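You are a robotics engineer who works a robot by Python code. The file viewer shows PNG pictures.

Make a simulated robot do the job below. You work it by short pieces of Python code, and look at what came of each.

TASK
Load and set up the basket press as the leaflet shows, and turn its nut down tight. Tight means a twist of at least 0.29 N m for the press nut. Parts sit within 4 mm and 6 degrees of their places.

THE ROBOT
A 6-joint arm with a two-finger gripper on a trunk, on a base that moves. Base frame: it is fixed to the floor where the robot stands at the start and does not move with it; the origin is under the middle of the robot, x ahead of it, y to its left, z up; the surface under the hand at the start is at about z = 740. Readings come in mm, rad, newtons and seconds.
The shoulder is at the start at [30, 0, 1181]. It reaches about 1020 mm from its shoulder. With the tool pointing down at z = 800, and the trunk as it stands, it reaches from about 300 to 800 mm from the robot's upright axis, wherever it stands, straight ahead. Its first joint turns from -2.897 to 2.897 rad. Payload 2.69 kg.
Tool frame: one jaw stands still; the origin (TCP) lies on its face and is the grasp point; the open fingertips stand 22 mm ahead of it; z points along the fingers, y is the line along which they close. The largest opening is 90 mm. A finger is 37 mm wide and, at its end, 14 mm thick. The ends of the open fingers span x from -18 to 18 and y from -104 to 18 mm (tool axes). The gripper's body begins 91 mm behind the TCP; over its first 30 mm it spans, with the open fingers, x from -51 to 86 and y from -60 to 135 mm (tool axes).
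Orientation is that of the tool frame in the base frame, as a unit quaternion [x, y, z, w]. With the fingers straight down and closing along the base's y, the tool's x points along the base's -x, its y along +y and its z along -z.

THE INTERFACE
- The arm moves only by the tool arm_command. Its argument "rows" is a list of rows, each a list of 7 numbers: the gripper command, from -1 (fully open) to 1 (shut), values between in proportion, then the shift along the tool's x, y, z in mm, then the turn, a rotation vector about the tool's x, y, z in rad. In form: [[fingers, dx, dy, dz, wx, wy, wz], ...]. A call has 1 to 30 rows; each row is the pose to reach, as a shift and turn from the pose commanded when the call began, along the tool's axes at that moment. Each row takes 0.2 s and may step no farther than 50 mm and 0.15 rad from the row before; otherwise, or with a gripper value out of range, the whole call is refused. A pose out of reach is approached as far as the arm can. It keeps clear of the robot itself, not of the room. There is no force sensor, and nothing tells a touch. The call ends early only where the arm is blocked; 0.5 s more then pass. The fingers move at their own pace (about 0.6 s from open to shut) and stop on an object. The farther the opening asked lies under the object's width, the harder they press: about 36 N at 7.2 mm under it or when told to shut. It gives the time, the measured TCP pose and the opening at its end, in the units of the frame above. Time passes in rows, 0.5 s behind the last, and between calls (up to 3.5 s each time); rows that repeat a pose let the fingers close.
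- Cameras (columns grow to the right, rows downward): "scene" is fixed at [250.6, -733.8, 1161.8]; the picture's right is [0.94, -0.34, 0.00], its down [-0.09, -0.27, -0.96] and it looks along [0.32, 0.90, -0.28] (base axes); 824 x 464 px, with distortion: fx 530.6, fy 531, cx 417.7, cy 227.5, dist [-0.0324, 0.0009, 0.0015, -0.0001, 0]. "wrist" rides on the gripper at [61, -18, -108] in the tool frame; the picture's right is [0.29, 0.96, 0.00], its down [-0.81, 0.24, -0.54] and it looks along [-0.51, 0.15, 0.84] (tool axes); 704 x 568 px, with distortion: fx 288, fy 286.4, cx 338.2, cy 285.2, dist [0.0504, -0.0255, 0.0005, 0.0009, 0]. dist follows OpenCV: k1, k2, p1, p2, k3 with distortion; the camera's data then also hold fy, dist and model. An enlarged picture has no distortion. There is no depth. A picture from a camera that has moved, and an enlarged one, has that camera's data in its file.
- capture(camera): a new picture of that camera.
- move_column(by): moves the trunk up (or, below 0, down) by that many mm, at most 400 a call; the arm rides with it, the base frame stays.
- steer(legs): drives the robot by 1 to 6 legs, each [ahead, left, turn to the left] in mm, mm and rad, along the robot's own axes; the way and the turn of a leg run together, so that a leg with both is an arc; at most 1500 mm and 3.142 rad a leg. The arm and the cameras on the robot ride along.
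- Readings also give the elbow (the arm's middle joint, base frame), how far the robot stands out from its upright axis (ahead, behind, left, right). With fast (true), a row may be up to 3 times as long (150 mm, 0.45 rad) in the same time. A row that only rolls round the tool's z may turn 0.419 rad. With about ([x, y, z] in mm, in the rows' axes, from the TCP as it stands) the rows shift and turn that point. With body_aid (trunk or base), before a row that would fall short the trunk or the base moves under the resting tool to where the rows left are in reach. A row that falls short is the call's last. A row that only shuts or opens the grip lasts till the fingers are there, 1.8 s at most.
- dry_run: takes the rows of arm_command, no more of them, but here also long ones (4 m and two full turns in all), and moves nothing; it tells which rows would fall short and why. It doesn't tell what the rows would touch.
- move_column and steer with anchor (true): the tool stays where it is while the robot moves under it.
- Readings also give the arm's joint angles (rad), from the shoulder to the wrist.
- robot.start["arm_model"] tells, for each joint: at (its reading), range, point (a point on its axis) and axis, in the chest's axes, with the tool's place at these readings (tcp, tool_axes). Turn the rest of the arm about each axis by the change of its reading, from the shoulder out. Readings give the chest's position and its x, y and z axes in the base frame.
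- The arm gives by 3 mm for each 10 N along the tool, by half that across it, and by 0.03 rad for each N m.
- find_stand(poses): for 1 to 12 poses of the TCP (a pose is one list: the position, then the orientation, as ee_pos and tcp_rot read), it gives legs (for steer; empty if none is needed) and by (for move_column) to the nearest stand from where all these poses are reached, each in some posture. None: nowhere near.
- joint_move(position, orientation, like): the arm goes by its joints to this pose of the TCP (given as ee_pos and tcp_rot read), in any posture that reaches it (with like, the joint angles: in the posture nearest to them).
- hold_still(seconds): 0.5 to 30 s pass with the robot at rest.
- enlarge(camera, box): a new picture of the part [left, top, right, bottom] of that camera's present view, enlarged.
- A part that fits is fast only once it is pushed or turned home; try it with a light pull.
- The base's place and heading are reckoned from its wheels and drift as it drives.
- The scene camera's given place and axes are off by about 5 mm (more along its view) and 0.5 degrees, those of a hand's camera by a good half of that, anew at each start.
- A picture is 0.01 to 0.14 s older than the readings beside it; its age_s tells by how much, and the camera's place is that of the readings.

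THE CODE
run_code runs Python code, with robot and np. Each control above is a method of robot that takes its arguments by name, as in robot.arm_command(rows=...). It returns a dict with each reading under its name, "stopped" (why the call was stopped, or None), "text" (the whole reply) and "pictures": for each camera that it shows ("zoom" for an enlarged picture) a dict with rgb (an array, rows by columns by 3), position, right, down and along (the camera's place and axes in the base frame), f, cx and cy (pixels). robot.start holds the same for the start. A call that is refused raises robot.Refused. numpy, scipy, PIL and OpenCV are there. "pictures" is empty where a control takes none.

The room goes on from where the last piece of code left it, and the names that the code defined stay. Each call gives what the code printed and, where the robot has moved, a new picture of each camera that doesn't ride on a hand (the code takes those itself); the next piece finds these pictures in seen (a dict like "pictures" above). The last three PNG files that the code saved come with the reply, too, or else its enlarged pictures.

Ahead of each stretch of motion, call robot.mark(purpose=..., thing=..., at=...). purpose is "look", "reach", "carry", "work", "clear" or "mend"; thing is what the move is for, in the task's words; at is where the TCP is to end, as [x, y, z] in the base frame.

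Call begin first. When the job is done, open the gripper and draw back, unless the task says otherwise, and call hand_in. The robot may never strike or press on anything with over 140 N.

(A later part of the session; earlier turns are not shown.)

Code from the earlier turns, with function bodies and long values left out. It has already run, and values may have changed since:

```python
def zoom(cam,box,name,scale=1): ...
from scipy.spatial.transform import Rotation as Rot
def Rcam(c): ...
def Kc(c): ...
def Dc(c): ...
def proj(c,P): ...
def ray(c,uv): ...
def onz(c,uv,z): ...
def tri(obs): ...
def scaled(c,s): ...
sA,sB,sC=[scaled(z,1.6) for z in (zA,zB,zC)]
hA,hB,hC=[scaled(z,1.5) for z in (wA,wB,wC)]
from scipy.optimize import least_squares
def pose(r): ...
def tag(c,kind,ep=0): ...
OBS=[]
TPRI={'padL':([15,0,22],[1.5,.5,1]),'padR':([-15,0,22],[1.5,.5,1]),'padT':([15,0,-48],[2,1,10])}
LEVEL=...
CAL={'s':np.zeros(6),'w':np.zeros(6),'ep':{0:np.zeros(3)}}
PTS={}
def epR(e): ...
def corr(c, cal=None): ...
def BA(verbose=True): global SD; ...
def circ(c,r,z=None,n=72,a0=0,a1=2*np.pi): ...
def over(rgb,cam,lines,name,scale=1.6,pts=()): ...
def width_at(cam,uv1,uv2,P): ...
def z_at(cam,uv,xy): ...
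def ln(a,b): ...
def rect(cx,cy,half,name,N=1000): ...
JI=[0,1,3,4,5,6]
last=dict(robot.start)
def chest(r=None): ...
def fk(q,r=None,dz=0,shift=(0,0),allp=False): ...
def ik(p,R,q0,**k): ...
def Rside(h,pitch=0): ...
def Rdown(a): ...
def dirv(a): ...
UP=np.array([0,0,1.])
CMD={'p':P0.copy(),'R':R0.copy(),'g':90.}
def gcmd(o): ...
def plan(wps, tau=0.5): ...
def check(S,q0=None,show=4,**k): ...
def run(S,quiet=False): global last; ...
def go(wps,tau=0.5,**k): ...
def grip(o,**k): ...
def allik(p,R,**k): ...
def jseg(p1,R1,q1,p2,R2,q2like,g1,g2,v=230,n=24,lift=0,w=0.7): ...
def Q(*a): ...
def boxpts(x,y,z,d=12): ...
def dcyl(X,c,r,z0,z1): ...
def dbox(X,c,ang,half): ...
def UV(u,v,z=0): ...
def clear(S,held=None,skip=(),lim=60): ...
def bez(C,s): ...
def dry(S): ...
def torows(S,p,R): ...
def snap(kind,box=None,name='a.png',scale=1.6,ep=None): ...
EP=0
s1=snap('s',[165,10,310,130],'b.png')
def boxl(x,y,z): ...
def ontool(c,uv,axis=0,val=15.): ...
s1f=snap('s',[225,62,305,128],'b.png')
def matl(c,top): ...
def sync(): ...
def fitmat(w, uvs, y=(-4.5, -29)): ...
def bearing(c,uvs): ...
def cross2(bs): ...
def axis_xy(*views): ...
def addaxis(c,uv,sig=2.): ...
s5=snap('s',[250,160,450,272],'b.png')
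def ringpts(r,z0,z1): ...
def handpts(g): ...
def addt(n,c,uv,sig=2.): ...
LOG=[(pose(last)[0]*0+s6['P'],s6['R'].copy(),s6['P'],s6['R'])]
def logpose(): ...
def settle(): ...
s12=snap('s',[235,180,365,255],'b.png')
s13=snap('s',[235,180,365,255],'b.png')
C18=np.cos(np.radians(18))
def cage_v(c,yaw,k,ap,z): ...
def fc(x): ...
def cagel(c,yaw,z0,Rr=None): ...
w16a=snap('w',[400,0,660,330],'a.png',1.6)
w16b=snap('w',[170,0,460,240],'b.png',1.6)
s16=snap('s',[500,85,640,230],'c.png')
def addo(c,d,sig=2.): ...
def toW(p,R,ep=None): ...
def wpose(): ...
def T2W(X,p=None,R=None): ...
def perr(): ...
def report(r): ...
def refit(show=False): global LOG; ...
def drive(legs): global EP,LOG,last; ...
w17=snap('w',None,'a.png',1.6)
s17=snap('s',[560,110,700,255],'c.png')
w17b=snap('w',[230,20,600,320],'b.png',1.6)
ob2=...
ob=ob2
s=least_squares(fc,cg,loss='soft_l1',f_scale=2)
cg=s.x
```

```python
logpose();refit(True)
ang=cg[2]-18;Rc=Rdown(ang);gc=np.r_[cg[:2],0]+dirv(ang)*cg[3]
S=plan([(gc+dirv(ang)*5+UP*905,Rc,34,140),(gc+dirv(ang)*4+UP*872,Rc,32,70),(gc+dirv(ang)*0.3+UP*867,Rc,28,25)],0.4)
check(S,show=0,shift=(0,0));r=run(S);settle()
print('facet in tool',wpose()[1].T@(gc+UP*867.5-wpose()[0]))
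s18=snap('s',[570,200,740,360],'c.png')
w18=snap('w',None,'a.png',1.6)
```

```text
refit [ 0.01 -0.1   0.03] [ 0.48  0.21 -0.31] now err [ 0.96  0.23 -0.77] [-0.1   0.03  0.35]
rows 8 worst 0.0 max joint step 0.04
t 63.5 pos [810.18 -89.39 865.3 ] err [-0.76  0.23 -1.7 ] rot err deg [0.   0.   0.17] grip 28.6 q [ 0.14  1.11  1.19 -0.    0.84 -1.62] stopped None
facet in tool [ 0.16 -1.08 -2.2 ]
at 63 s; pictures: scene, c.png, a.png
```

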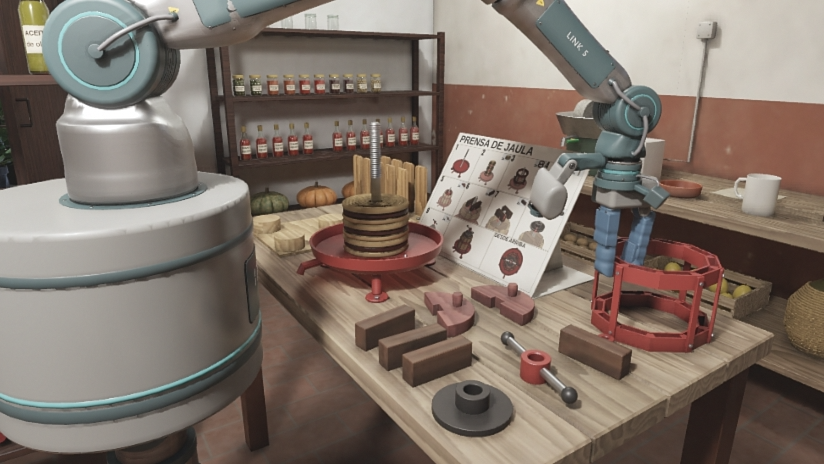

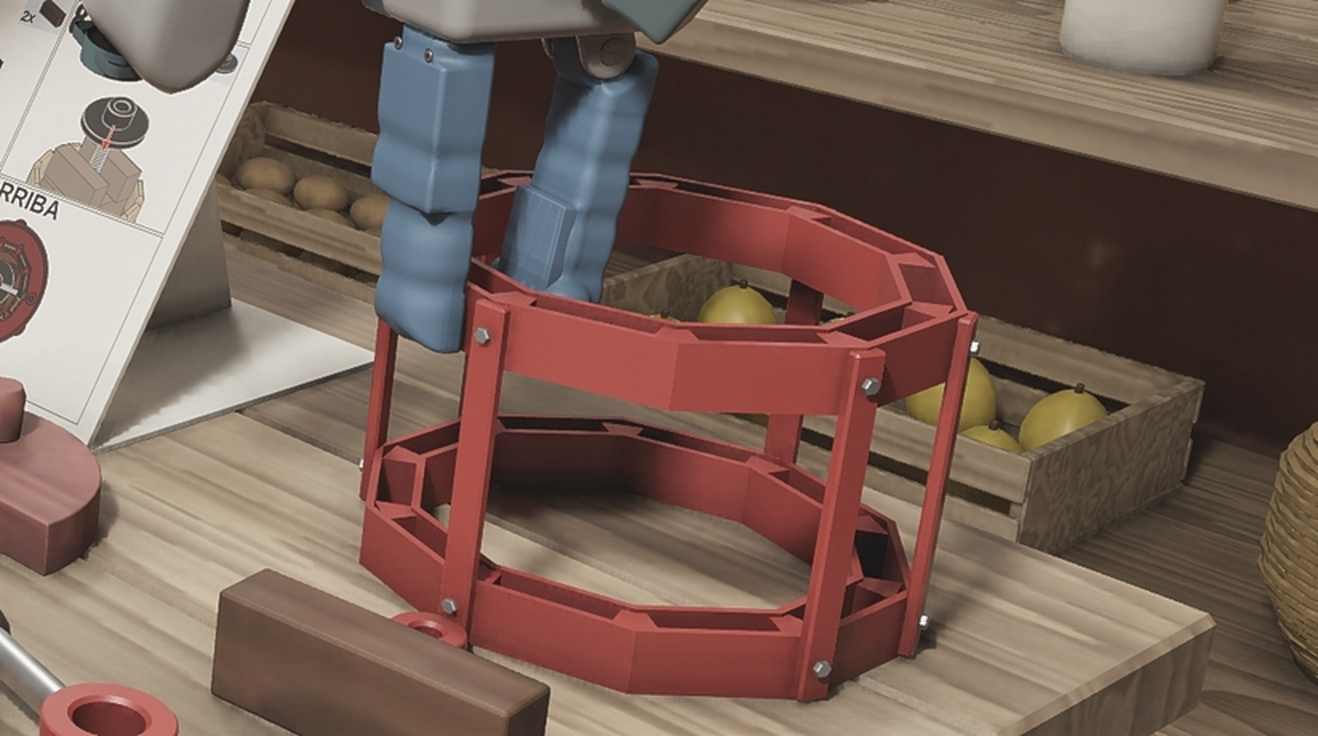

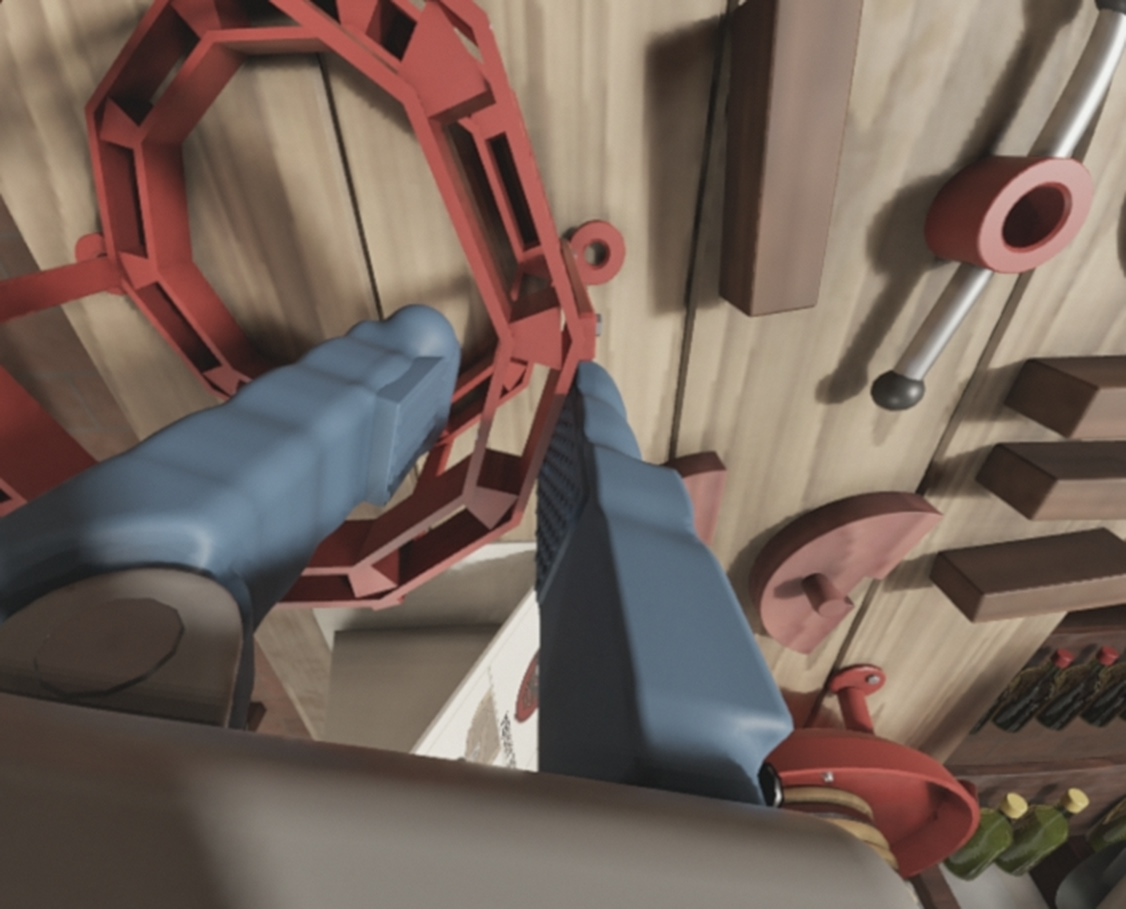

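```python
addo(w18,{'lug':(598,253),'D3':(816,305),'D4':(749,316),'nut':(1038,215),'ball':(897,390),'pinR':(828,777),'bolt':(872,679),'L1b':(941,513),'L2b':(726,470)},2)
addt('fs1',s18,(429,55));addt('fs2',s18,(399,43))
p0=CMD['p']+UP*1.5
r=run([(p0,CMD['R'],22),(p0,CMD['R'],0),(p0,CMD['R'],0),(p0,CMD['R'],0)])
Pg,Rg=wpose()
robot.mark(purpose='carry',thing='cage',at=list(map(float,np.r_[PTS['top'][:2],930]+dirv(86)*92.7)))
r=go([(p0+UP*70,None,0,100)],0.5)
s19=snap('s',[570,170,750,330],'c.png')
w19=snap('w',None,'a.png',1.6)
```

```text
lug [-0.9  0.9]; D3 [-0.9  1.6]; D4 [0.7 0.2]; nut [-0.8  2.2]; ball [0.8 0.9]; pinR [1. 4.]; bolt [0.9 2. ]; L1b [1.2 3.7]; L2b [ 0.3 -0.1]; 
t 64.5 pos [810.28 -89.59 865.4 ] err [-0.55 -0.03 -2.76] rot err deg [-0.09  0.23  0.25] grip 18.9 q [ 0.14  1.11  1.18 -0.    0.85 -1.62] stopped None
t 66.6 pos [812.48 -88.28 937.9 ] err [ 1.65  1.27 -0.26] rot err deg [-0.1   0.07  0.09] grip 22.9 q [ 0.14  0.99  1.21 -0.    0.94 -1.62] stopped None
at 67 s; pictures: scene, c.png, a.png
```

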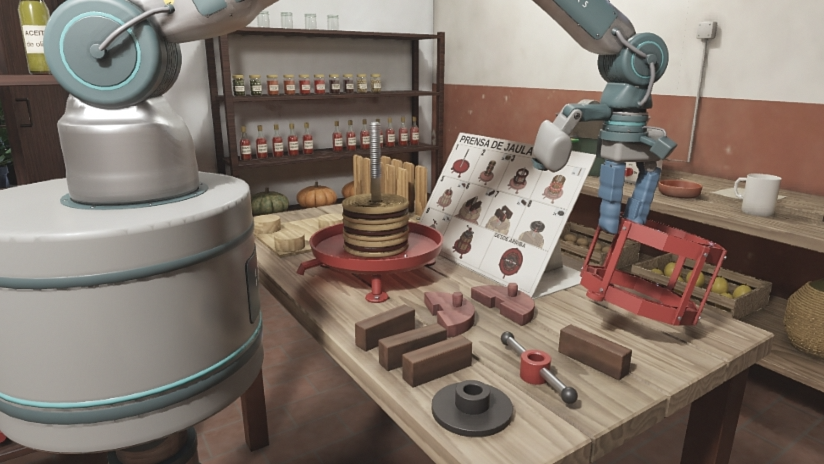

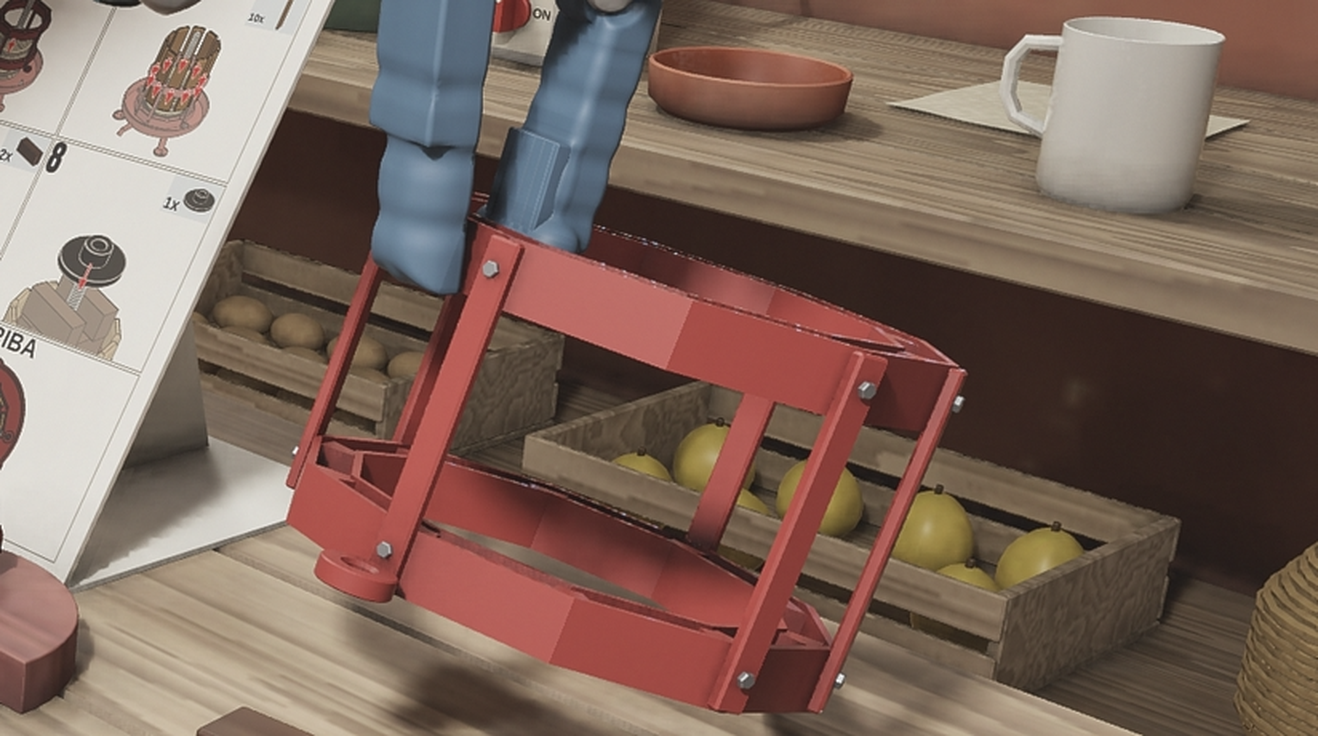

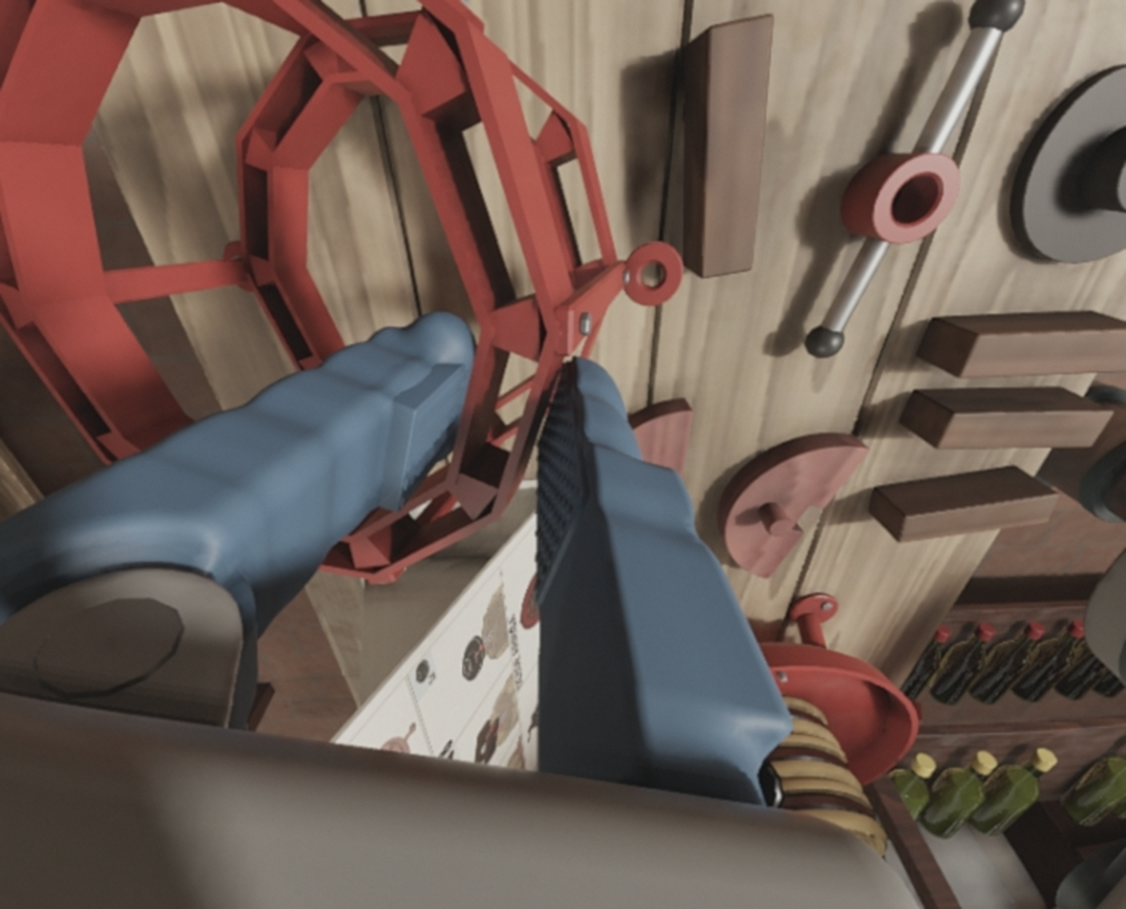

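```python
BA(False)
r=robot.capture(camera='wrist');print(r['text'])
s19b=snap('s',[570,170,750,330],None)
print(np.abs(s19b['img'].astype(float)-s19['img']).mean())
CH=129.6;AO=92.7;AI=73.5;RL=112.2
def cpt(k,a,z):
    Z={'t':CH,'tb':CH-24.3,'bt':24.2,'b':0}
    if a=='lug': return dirv(36*k)*RL+UP*9
    if a=='bolt': return dirv(36*k)*101.4+UP*{'t':118,'b':14.5}[z]
    return dirv(36*k)*{'o':AO,'i':AI}[a]/C18+UP*Z[z]
def fitcage(ob,x0):
    def f(x):
        R=Rot.from_rotvec(x[3:]).as_matrix()@x0[1]
        return np.concatenate([proj(corr(c),x0[0]+x[:3]+R@cpt(k,a,z))[0]-uv for c,k,a,z,uv in ob])
    s=least_squares(f,np.zeros(6),loss='soft_l1',f_scale=2,x_scale=[1,1,1,.01,.01,.01]);print(f(s.x).reshape(-1,2).T.round(1))
    return x0[0]+s.x[:3],Rot.from_rotvec(s.x[3:]).as_matrix()@x0[1]
def cagel2(cp,cR):
    L=[np.array([cp+cR@cpt(k,a,z) for k in range(11)]) for a,z in[('o','t'),('i','t'),('o','b'),('o','bt')]]
    return L+[cp+circ(cpt(k,'lug',0),6)@cR.T for k in(0,5)]
Rz=lambda a:Rot.from_rotvec([0,0,np.radians(a)]).as_matrix()
cp0=np.r_[cg[:2],cg[8]];cR0=Rz(cg[2])
print('check',cR0.T@(PTS['lug']-cp0),cR0.T@(PTS['cb1']-cp0),cR0.T@(PTS['cb2']-cp0))
ob=[(s19,0,'bolt','t',(490,269)),(s19,0,'bolt','b',(384,550)),(s19,2,'bolt','t',(867,390)),(s19,2,'bolt','b',(745,680)),(s19,3,'bolt','t',(958,404)),(s19,1,'o','tb',(667,368)),(s19,1,'o','t',(694,299)),(s19,1,'o','b',(551,663)),(s19,-1,'o','b',(287,524)),
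(w19,0,'lug',0,(654,273)),(w19,0,'bolt','t',(584,323)),(w19,1,'o','b',(586,125)),(w19,4,'i','tb',(83,146)),(w19,4,'i','b',(308,169)),(w19,3,'i','tb',(140,12))]
cp,cR=fitcage(ob,(cp0+UP*50,cR0))
p,R=wpose();print('in tool',R.T@(cp-p),R.T@cR[:,2],'tilt',np.degrees(np.arccos(cR[2,2])),'grip facet top edge',R.T@(cp+cR@(dirv(-18)*AO+UP*CH)-p))
over(s19['img'],s19,cagel2(cp,cR),'a.png',1);over(w19['img'],w19,cagel2(cp,cR),'b.png',1)
```

```text
taken
0.8150555436432012
check [112.89   0.81   9.49] [101.16   0.66 118.06] [101.19   0.69  14.44]
[[ 1.5  2.5 -0.3  1.6 -0.6 -2.  -1.4 -1.6 -0.4 -4.6 -1.2 -1.2  1.2  1.3  4.9]
 [-0.4 -0.7 -2.1 -2.6 -4.3  2.2  1.2  0.  -2.8 -0.9 -6.9 -0.7 -4.3 -0.9  1.6]]
in tool [ -1.33 -61.18 149.25] [ 0.01 -0.27 -0.96] tilt 15.653853182676974 grip facet top edge [-0.4  -6.68 -0.48]
at 67 s; pictures: a.png, b.png
```

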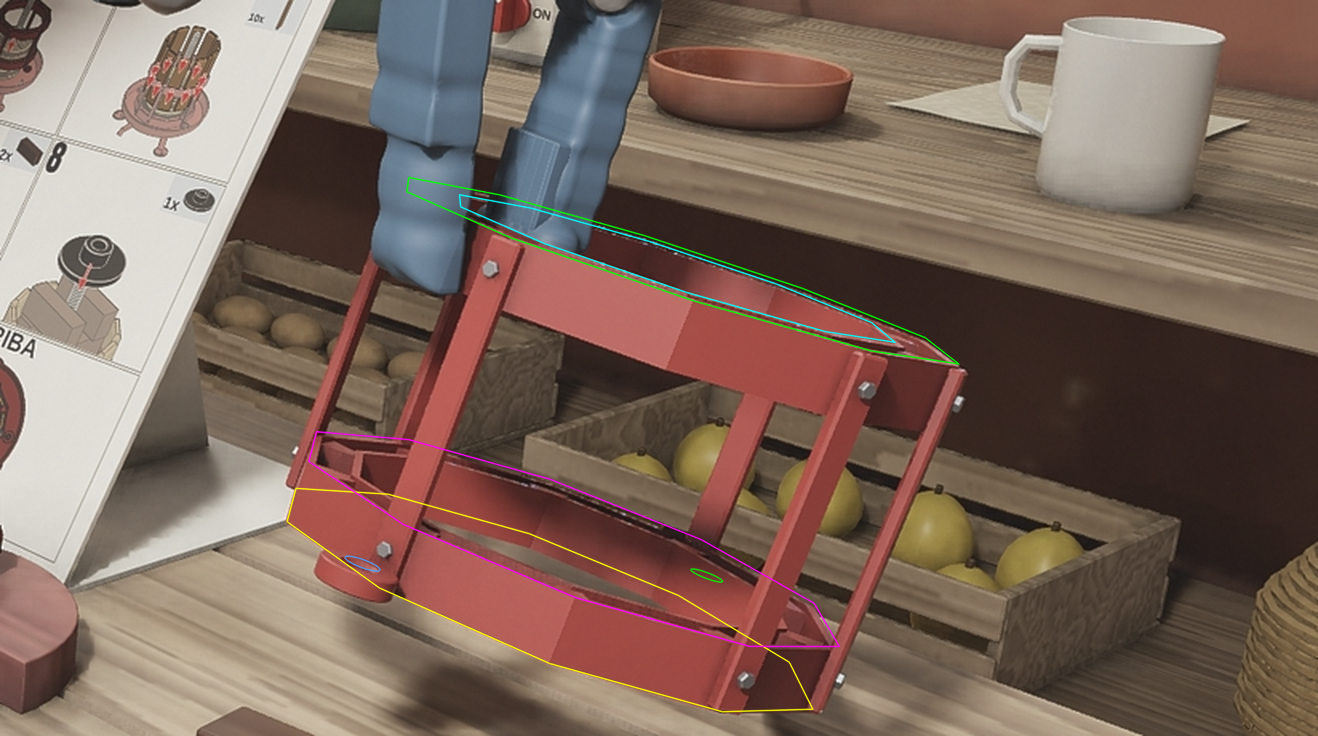

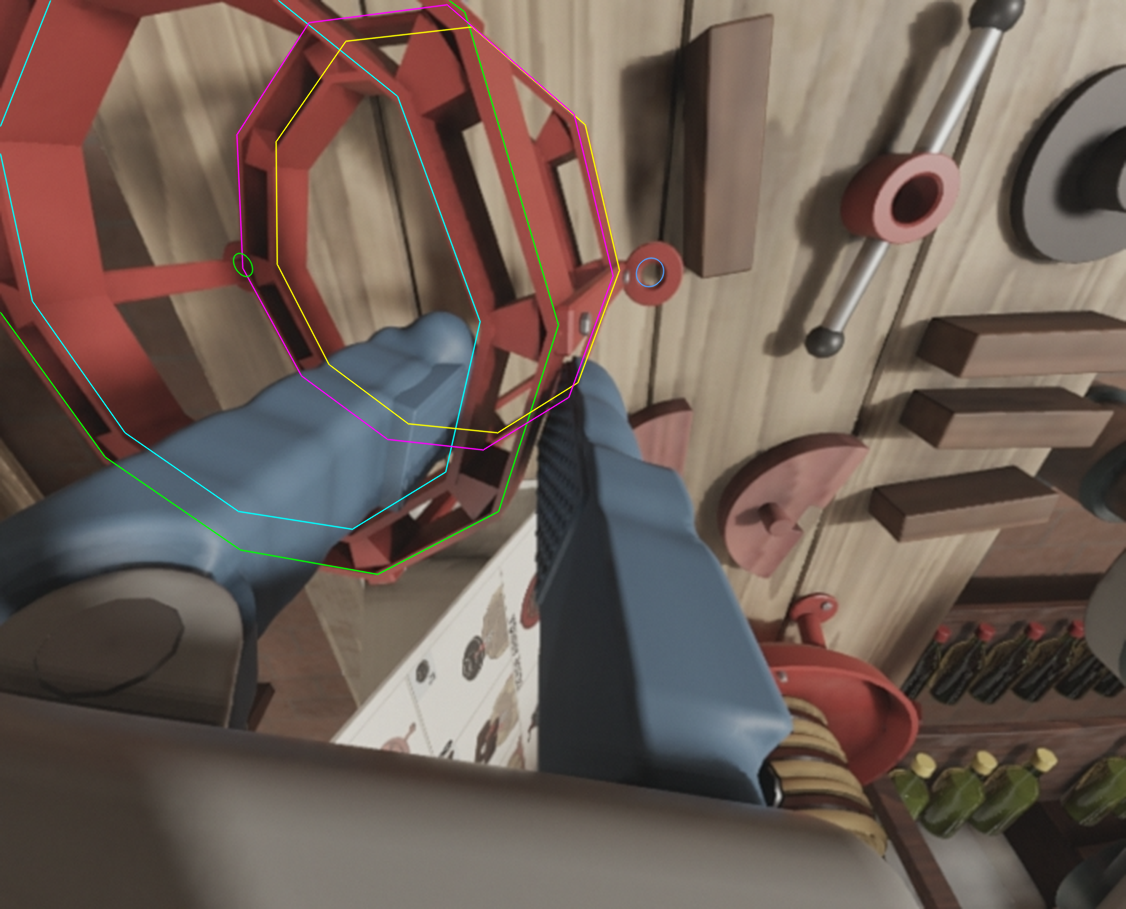

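```python
settle()
p,R=wpose();CT=(R.T@(cp-p),R.T@cR)   # cage in tool
def handfor(cpos,cyaw):
    Rc_=Rz(cyaw);R=Rc_@CT[1].T;return np.array(cpos)-R@CT[0],R
ph,Rh=handfor([0,0,0],cg[2])
r=go([(CMD['p']+np.array([-3,0,0]),Rh,0,50,0.22)],0.6);settle()
s20=snap('s',[570,170,750,330],'c.png')
w20=snap('w',None,'a.png',1.6)
p,R=wpose();over(s20['img'],s20,cagel2(p+R@CT[0],R@CT[1]),'c.png',1);over(w20['img'],w20,cagel2(p+R@CT[0],R@CT[1]),'a.png',1)
```

```text
t 69.6 pos [809.53 -89.92 935.2 ] err [ 1.23 -0.65 -2.92] rot err deg [-0.04  0.35  0.38] grip 25.3 q [ 0.15  0.87  1.51  0.02  0.49 -1.64] stopped None
at 70 s; pictures: scene, c.png, a.png
```

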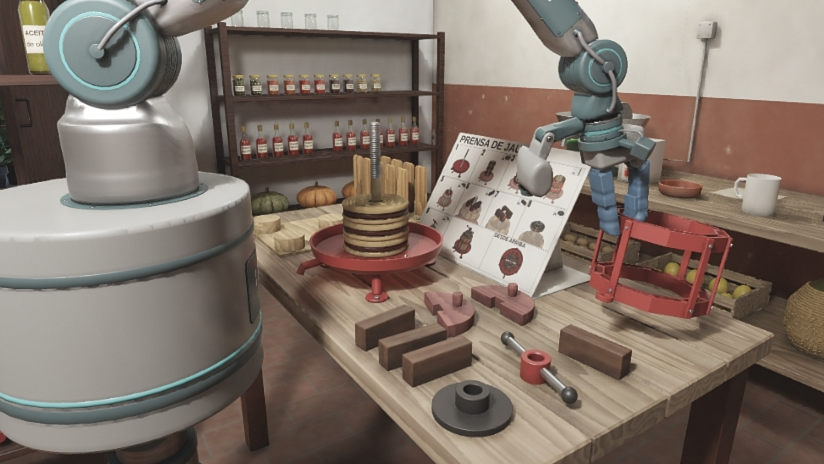

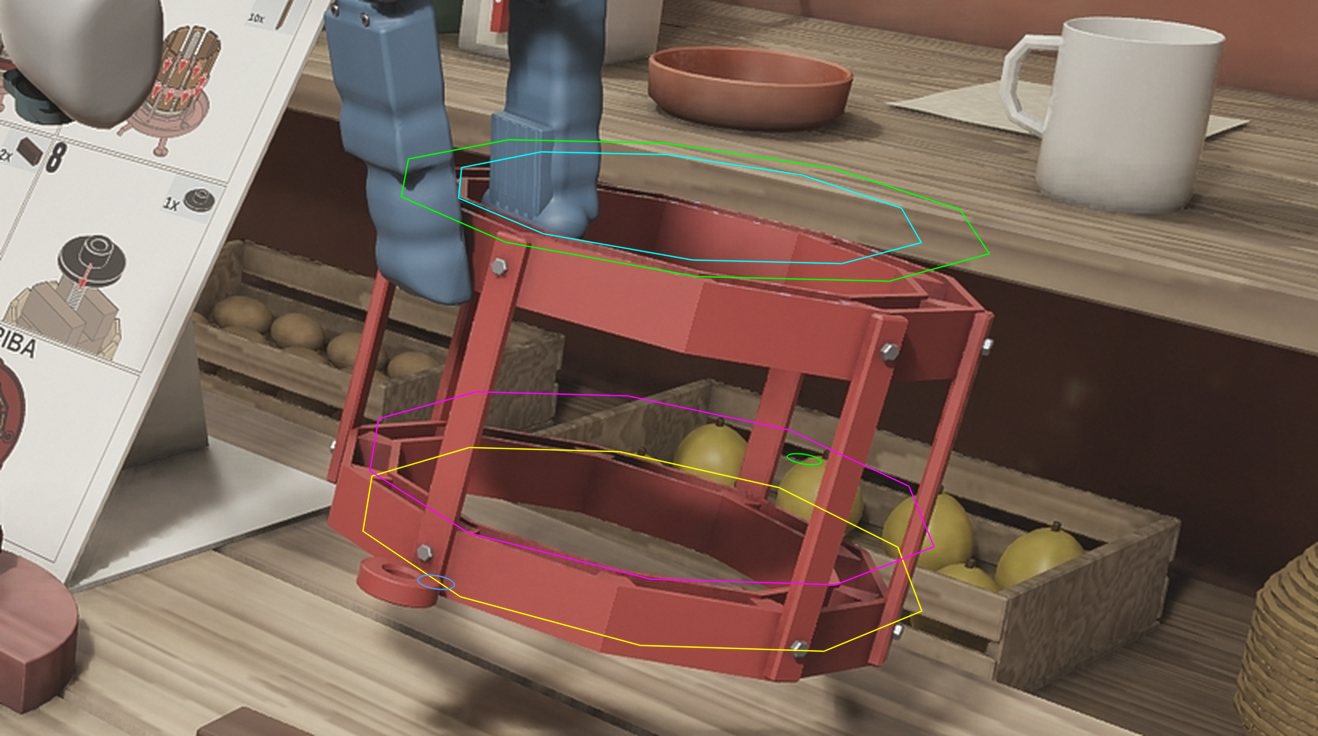

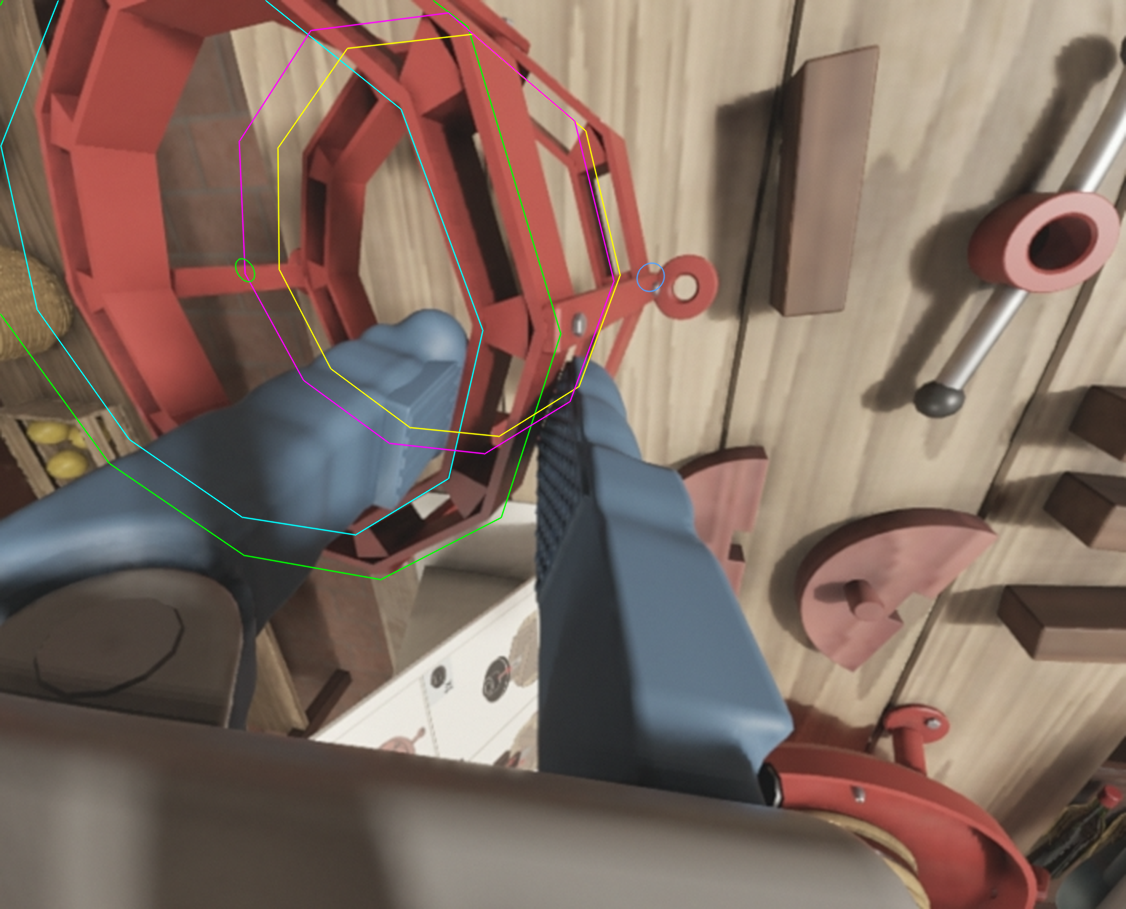

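```python
ob=[(s20,0,'bolt','t',(499,267)),(s20,0,'bolt','b',(425,552)),(s20,2,'bolt','t',(889,351)),(s20,2,'bolt','b',(799,648)),(s20,3,'bolt','t',(988,346)),(s20,1,'o','tb',(685,352)),(s20,1,'o','b',(603,652)),(s20,-1,'o','b',(328,522)),
(w20,0,'lug',0,(688,287)),(w20,0,'bolt','t',(578,324)),(w20,1,'o','b',(624,138)),(w20,4,'i','tb',(157,153)),(w20,4,'i','b',(364,184)),(w20,3,'i','tb',(203,37))]
RL=112.5
cp,cR=fitcage(ob,(cp,cR))
p,R=wpose();print('tilt',np.degrees(np.arccos(cR[2,2])),cR[:,2],'yaw',np.degrees(np.arctan2(cR[1,0],cR[0,0])))
tipc=cR.T@(p+R@[0,0,22]-cp);print('pad tip in cage',tipc,'radius',np.hypot(*tipc[:2]))
low=min([cp+cR@cpt(k,'o','b') for k in range(10)]+[cp+cR@(dirv(180)*125)],key=lambda x:x[2]);print('lowest',low)
```

```text
[[ 1.3  0.9  1.1  0.9 -0.1 -1.3 -3.6 -0.5 -4.8  0.1 -0.1 -0.6  2.4  3.4]
 [-1.8 -0.3 -1.3 -0.8 -1.6  1.   0.5  2.7  0.2 -1.4  0.8  0.3 -0.3 -0.3]]
tilt 8.969823179330154 [ 0.16 -0.01  0.99] yaw -166.9716297158564
pad tip in cage [ 87.55 -28.89 102.62] radius 92.1968503011836
lowest [1010.35  -70.61  779.47]
at 70 s; pictures: none, as the robot has not moved
```

```python
robot.mark(purpose='mend',thing='cage',at=[815.,-90.,866.])
ec=dirv(-18)*AO+UP*(CH-24.3)
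e0=cp+cR@ec;et=R.T@(e0-p);print('edge in tool',et)
drop=low[2]-738.0;piv=low-UP*drop
yaw=np.degrees(np.arctan2(cR[1,0],cR[0,0]));rv=Rot.from_matrix(Rz(yaw)@cR.T).as_rotvec()
Rend=Rdown(yaw-18);rvh=Rot.from_matrix(Rend@CMD['R'].T).as_rotvec()
W=[(CMD['p']-UP*(drop-3),None,0,70)]
for s in np.linspace(0,1,7):
    e=piv+Rot.from_rotvec(rv*s).as_matrix()@(e0-UP*drop-piv);Rh=Rot.from_rotvec(rvh*s).as_matrix()@CMD['R']
    W.append((e-Rh@(et+np.array([0,0,1.5*s]))+UP*1.0,Rh,0,35,0.25))
print([w[0] for w in W])
S=plan(W,0.4);check(S,show=0);r=run(S)
s21=snap('s',[570,200,740,360],'c.png')
w21=snap('w',None,'a.png',1.6)
```

```text
edge in tool [ 0.42 -0.64 19.35]
[array([808.56, -89.29, 899.39]), array([809.43, -89.9 , 894.7 ]), array([806.71, -89.94, 890.07]), array([804.16, -89.98, 885.33]), array([801.77, -90.04, 880.46]), array([799.55, -90.11, 875.47]), array([797.5 , -90.19, 870.37]), array([795.62, -90.28, 865.15])]
rows 12 worst 0.0 max joint step 0.06
t 72.5 pos [796.63 -91.73 864.4 ] err [ 1.01 -1.45 -0.75] rot err deg [-0.46 -1.2   0.26] grip 18.8 q [ 0.15  1.06  1.29 -0.01  0.76 -1.63] stopped None
at 73 s; pictures: scene, c.png, a.png
```

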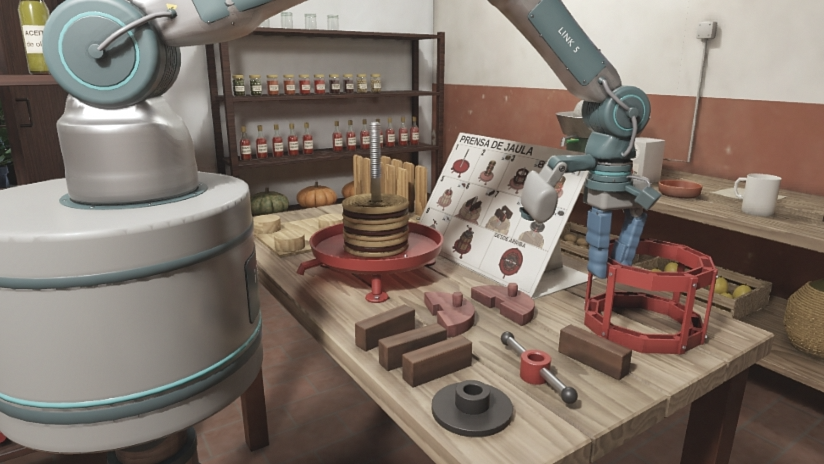

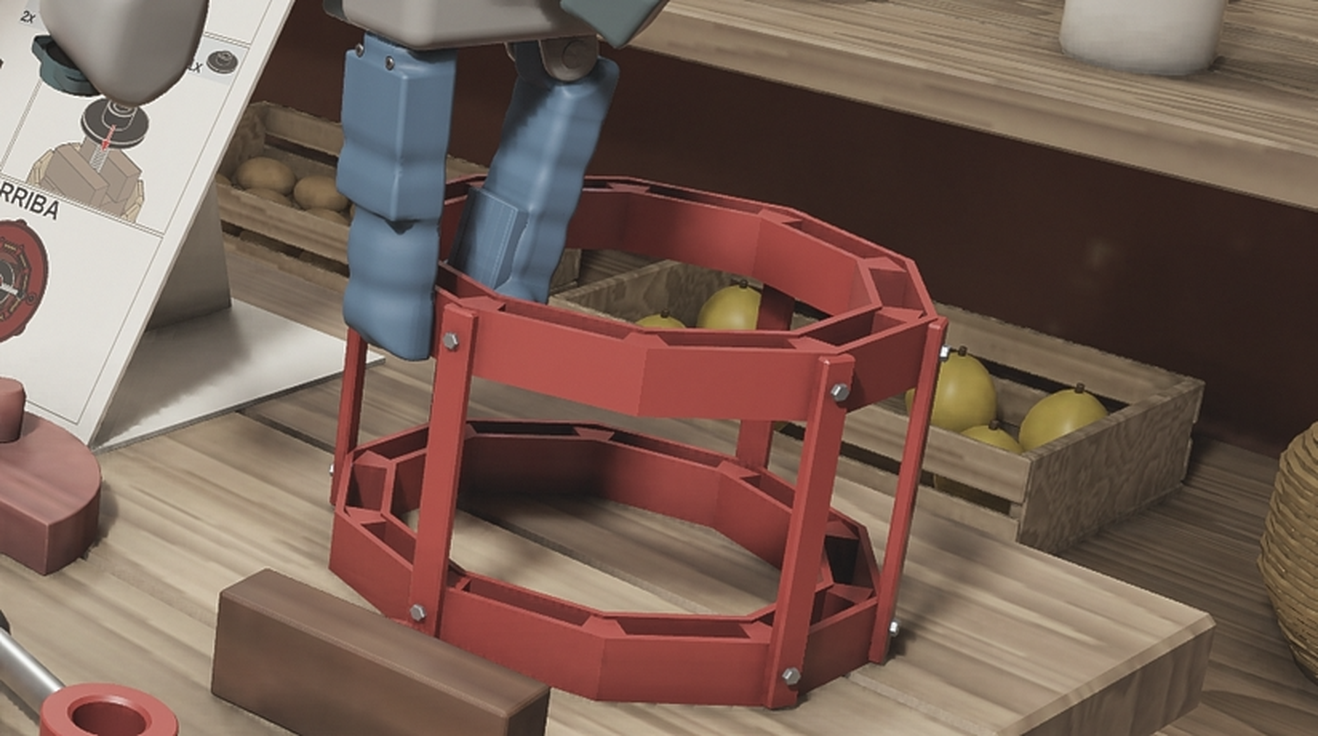

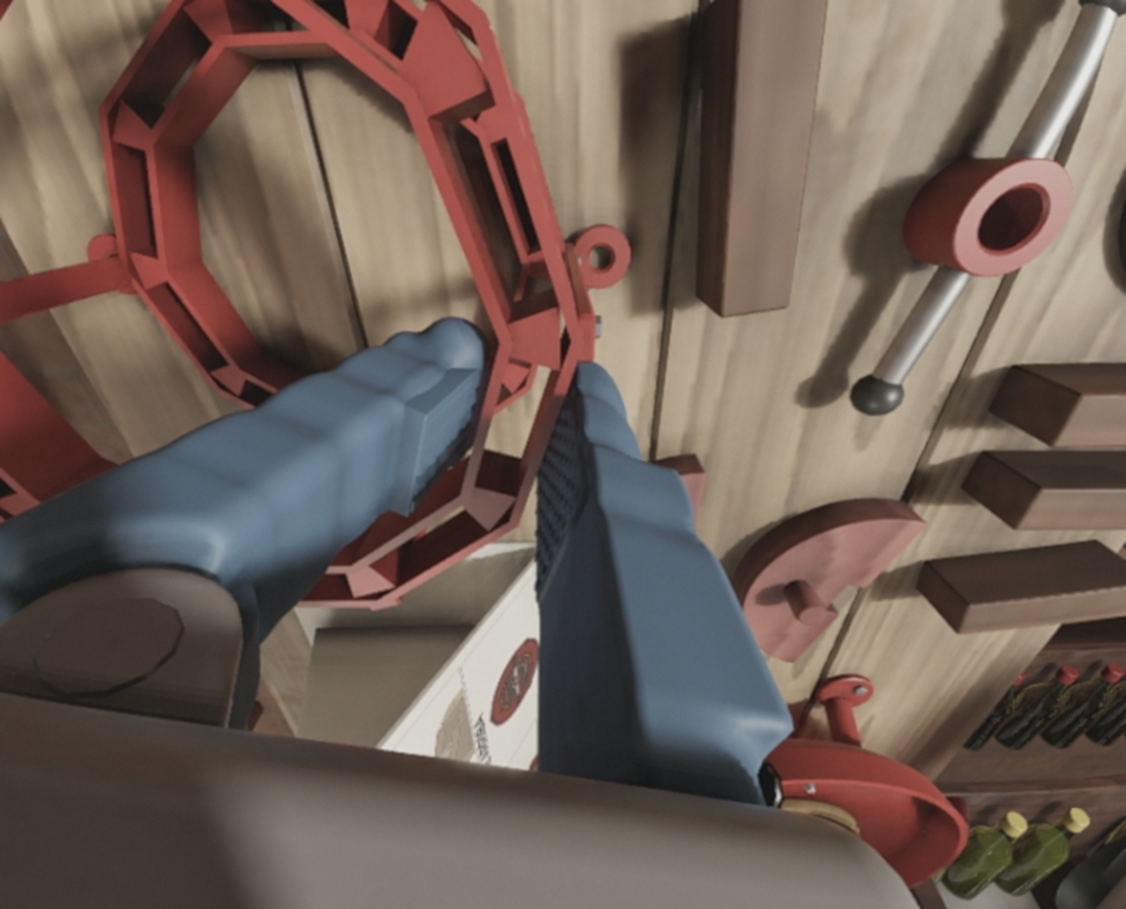

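```python
ob=[(s21,0,'bolt','t',(450,341)),(s21,0,'bolt','b',(418,612)),(s21,2,'bolt','t',(840,392)),(s21,2,'bolt','b',(791,676)),(s21,3,'bolt','t',(945,353)),(s21,1,'o','tb',(637,416)),(s21,1,'o','b',(597,701)),(s21,-1,'o','b',(329,565)),(s21,1,'o','t',(644,346)),
(w21,0,'lug',0,(603,257)),(w21,4,'i','b',(196,151)),(w21,3,'i','b',(255,63)),(w21,0,'i','t',(498,347)),(w21,1,'i','t',(405,102))]
cp,cR=fitcage(ob,(np.array([890,-100,738.]),cR0))
yaw=np.degrees(np.arctan2(cR[1,0],cR[0,0]))%360;print(cp,yaw,'tilt',np.degrees(np.arccos(cR[2,2])))
ctop=np.r_[cp[:2],0]+np.r_[cR[:2,2]*CH,0]
def astride(a,r,z): return (ctop+dirv(a)*r+UP*z,Rdown(a))
r=grip(42)
W=[(*astride(yaw-17,102,864),46,40),(*astride(yaw-10,108,860),48,60),(*astride(yaw,108,856),48,60),(*astride(yaw,102.5,855.5),42,25)]
S=plan(W,0.4);r=run(S);settle()
s22=snap('s',[570,220,680,330],'c.png')
w22=snap('w',[200,80,480,330],'a.png',1.6)
```

```text
[[ 2.   0.6  0.3 -0.2 -0.2  0.7 -1.4 -0.3  3.9 -1.4 -0.5  7.6  2.8 -0.2]
 [-1.7 -1.1 -0.8 -1.6 -1.2  1.3 -0.4  2.7  2.7  3.1 -1.3 -0.5 -3.4  3.8]]
[889.82 -98.09 738.17] 193.30368102269097 tilt 0.3066314698985876
t 73.3 pos [797.53 -91.43 868.2 ] err [ 1.91 -1.15  3.05] rot err deg [-0.08 -0.08  0.26] grip 42.1 q [ 0.15  1.08  1.26 -0.    0.8  -1.64] stopped None
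t 75.7 pos [ 791.27 -122.34  857.4 ] err [1.05 0.02 1.9 ] rot err deg [-0.02  0.16  0.16] grip 42.1 q [ 0.2   1.09  1.25 -0.    0.79 -2.  ] stopped None
at 76 s; pictures: scene, c.png, a.png
```

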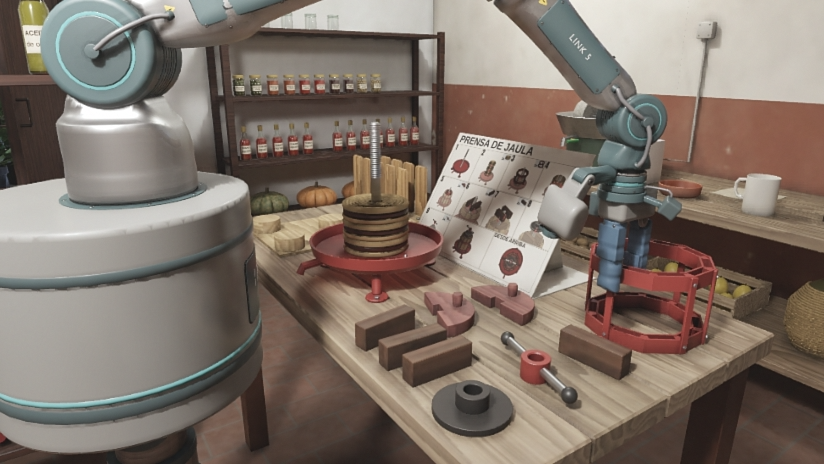

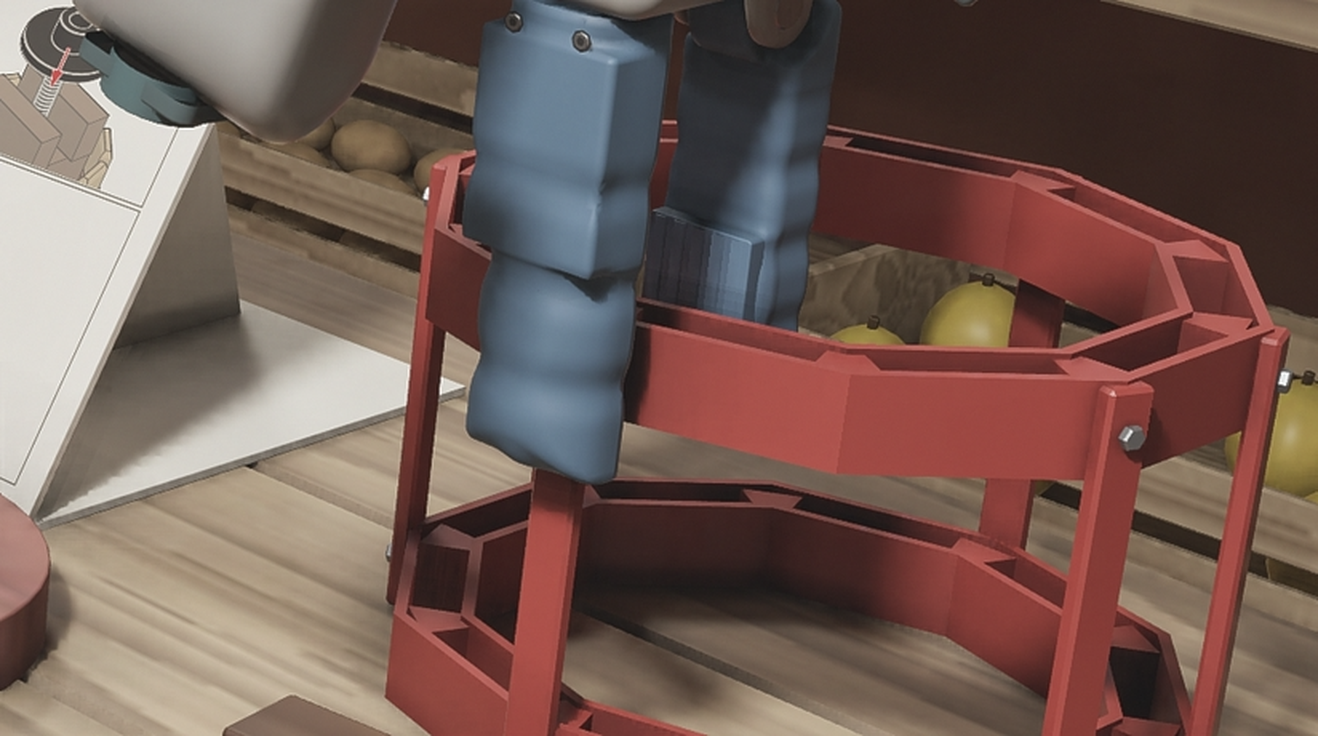

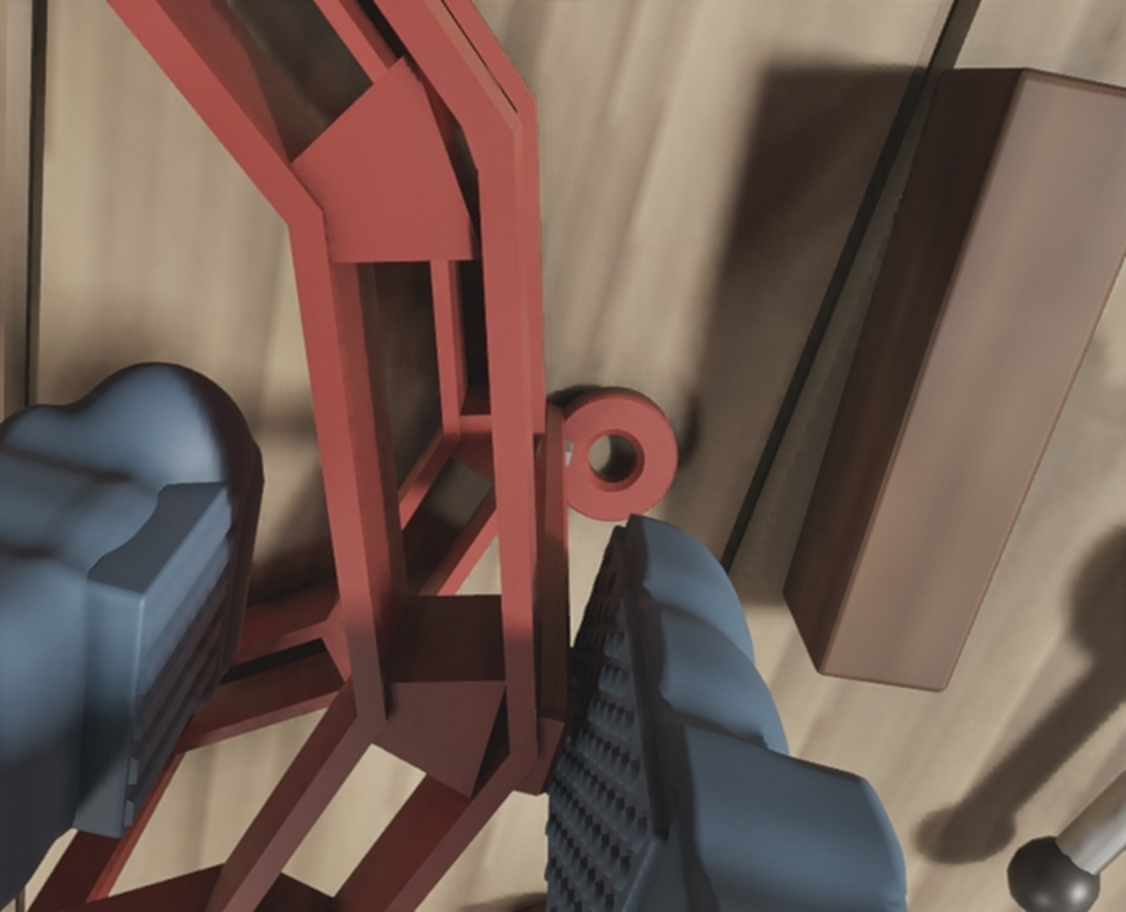

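```python
p0=CMD['p']-UP*2
r=run([(p0,CMD['R'],32),(p0,CMD['R'],0),(p0,CMD['R'],0),(p0,CMD['R'],0)])
robot.mark(purpose='carry',thing='cage',at=list(map(float,np.r_[PTS['top'][:2],918]+dirv(104)*100)))
r=go([(p0+UP*60,None,0,80)],0.6)
s23=snap('s',[560,170,740,345],'c.png')
w23=snap('w',None,'a.png',1.6)
```

```text
t 76.7 pos [ 790.77 -122.44  854.2 ] err [ 0.34 -0.11  0.49] rot err deg [0.08 0.08 0.64] grip 26.1 q [ 0.2   1.1   1.25  0.    0.79 -2.01] stopped None
t 79.6 pos [ 790.77 -121.44  913.  ] err [ 0.34  0.89 -0.71] rot err deg [-0.26  0.21  0.14] grip 28.9 q [ 0.19  0.99  1.29 -0.01  0.85 -1.99] stopped None
at 80 s; pictures: scene, c.png, a.png
```

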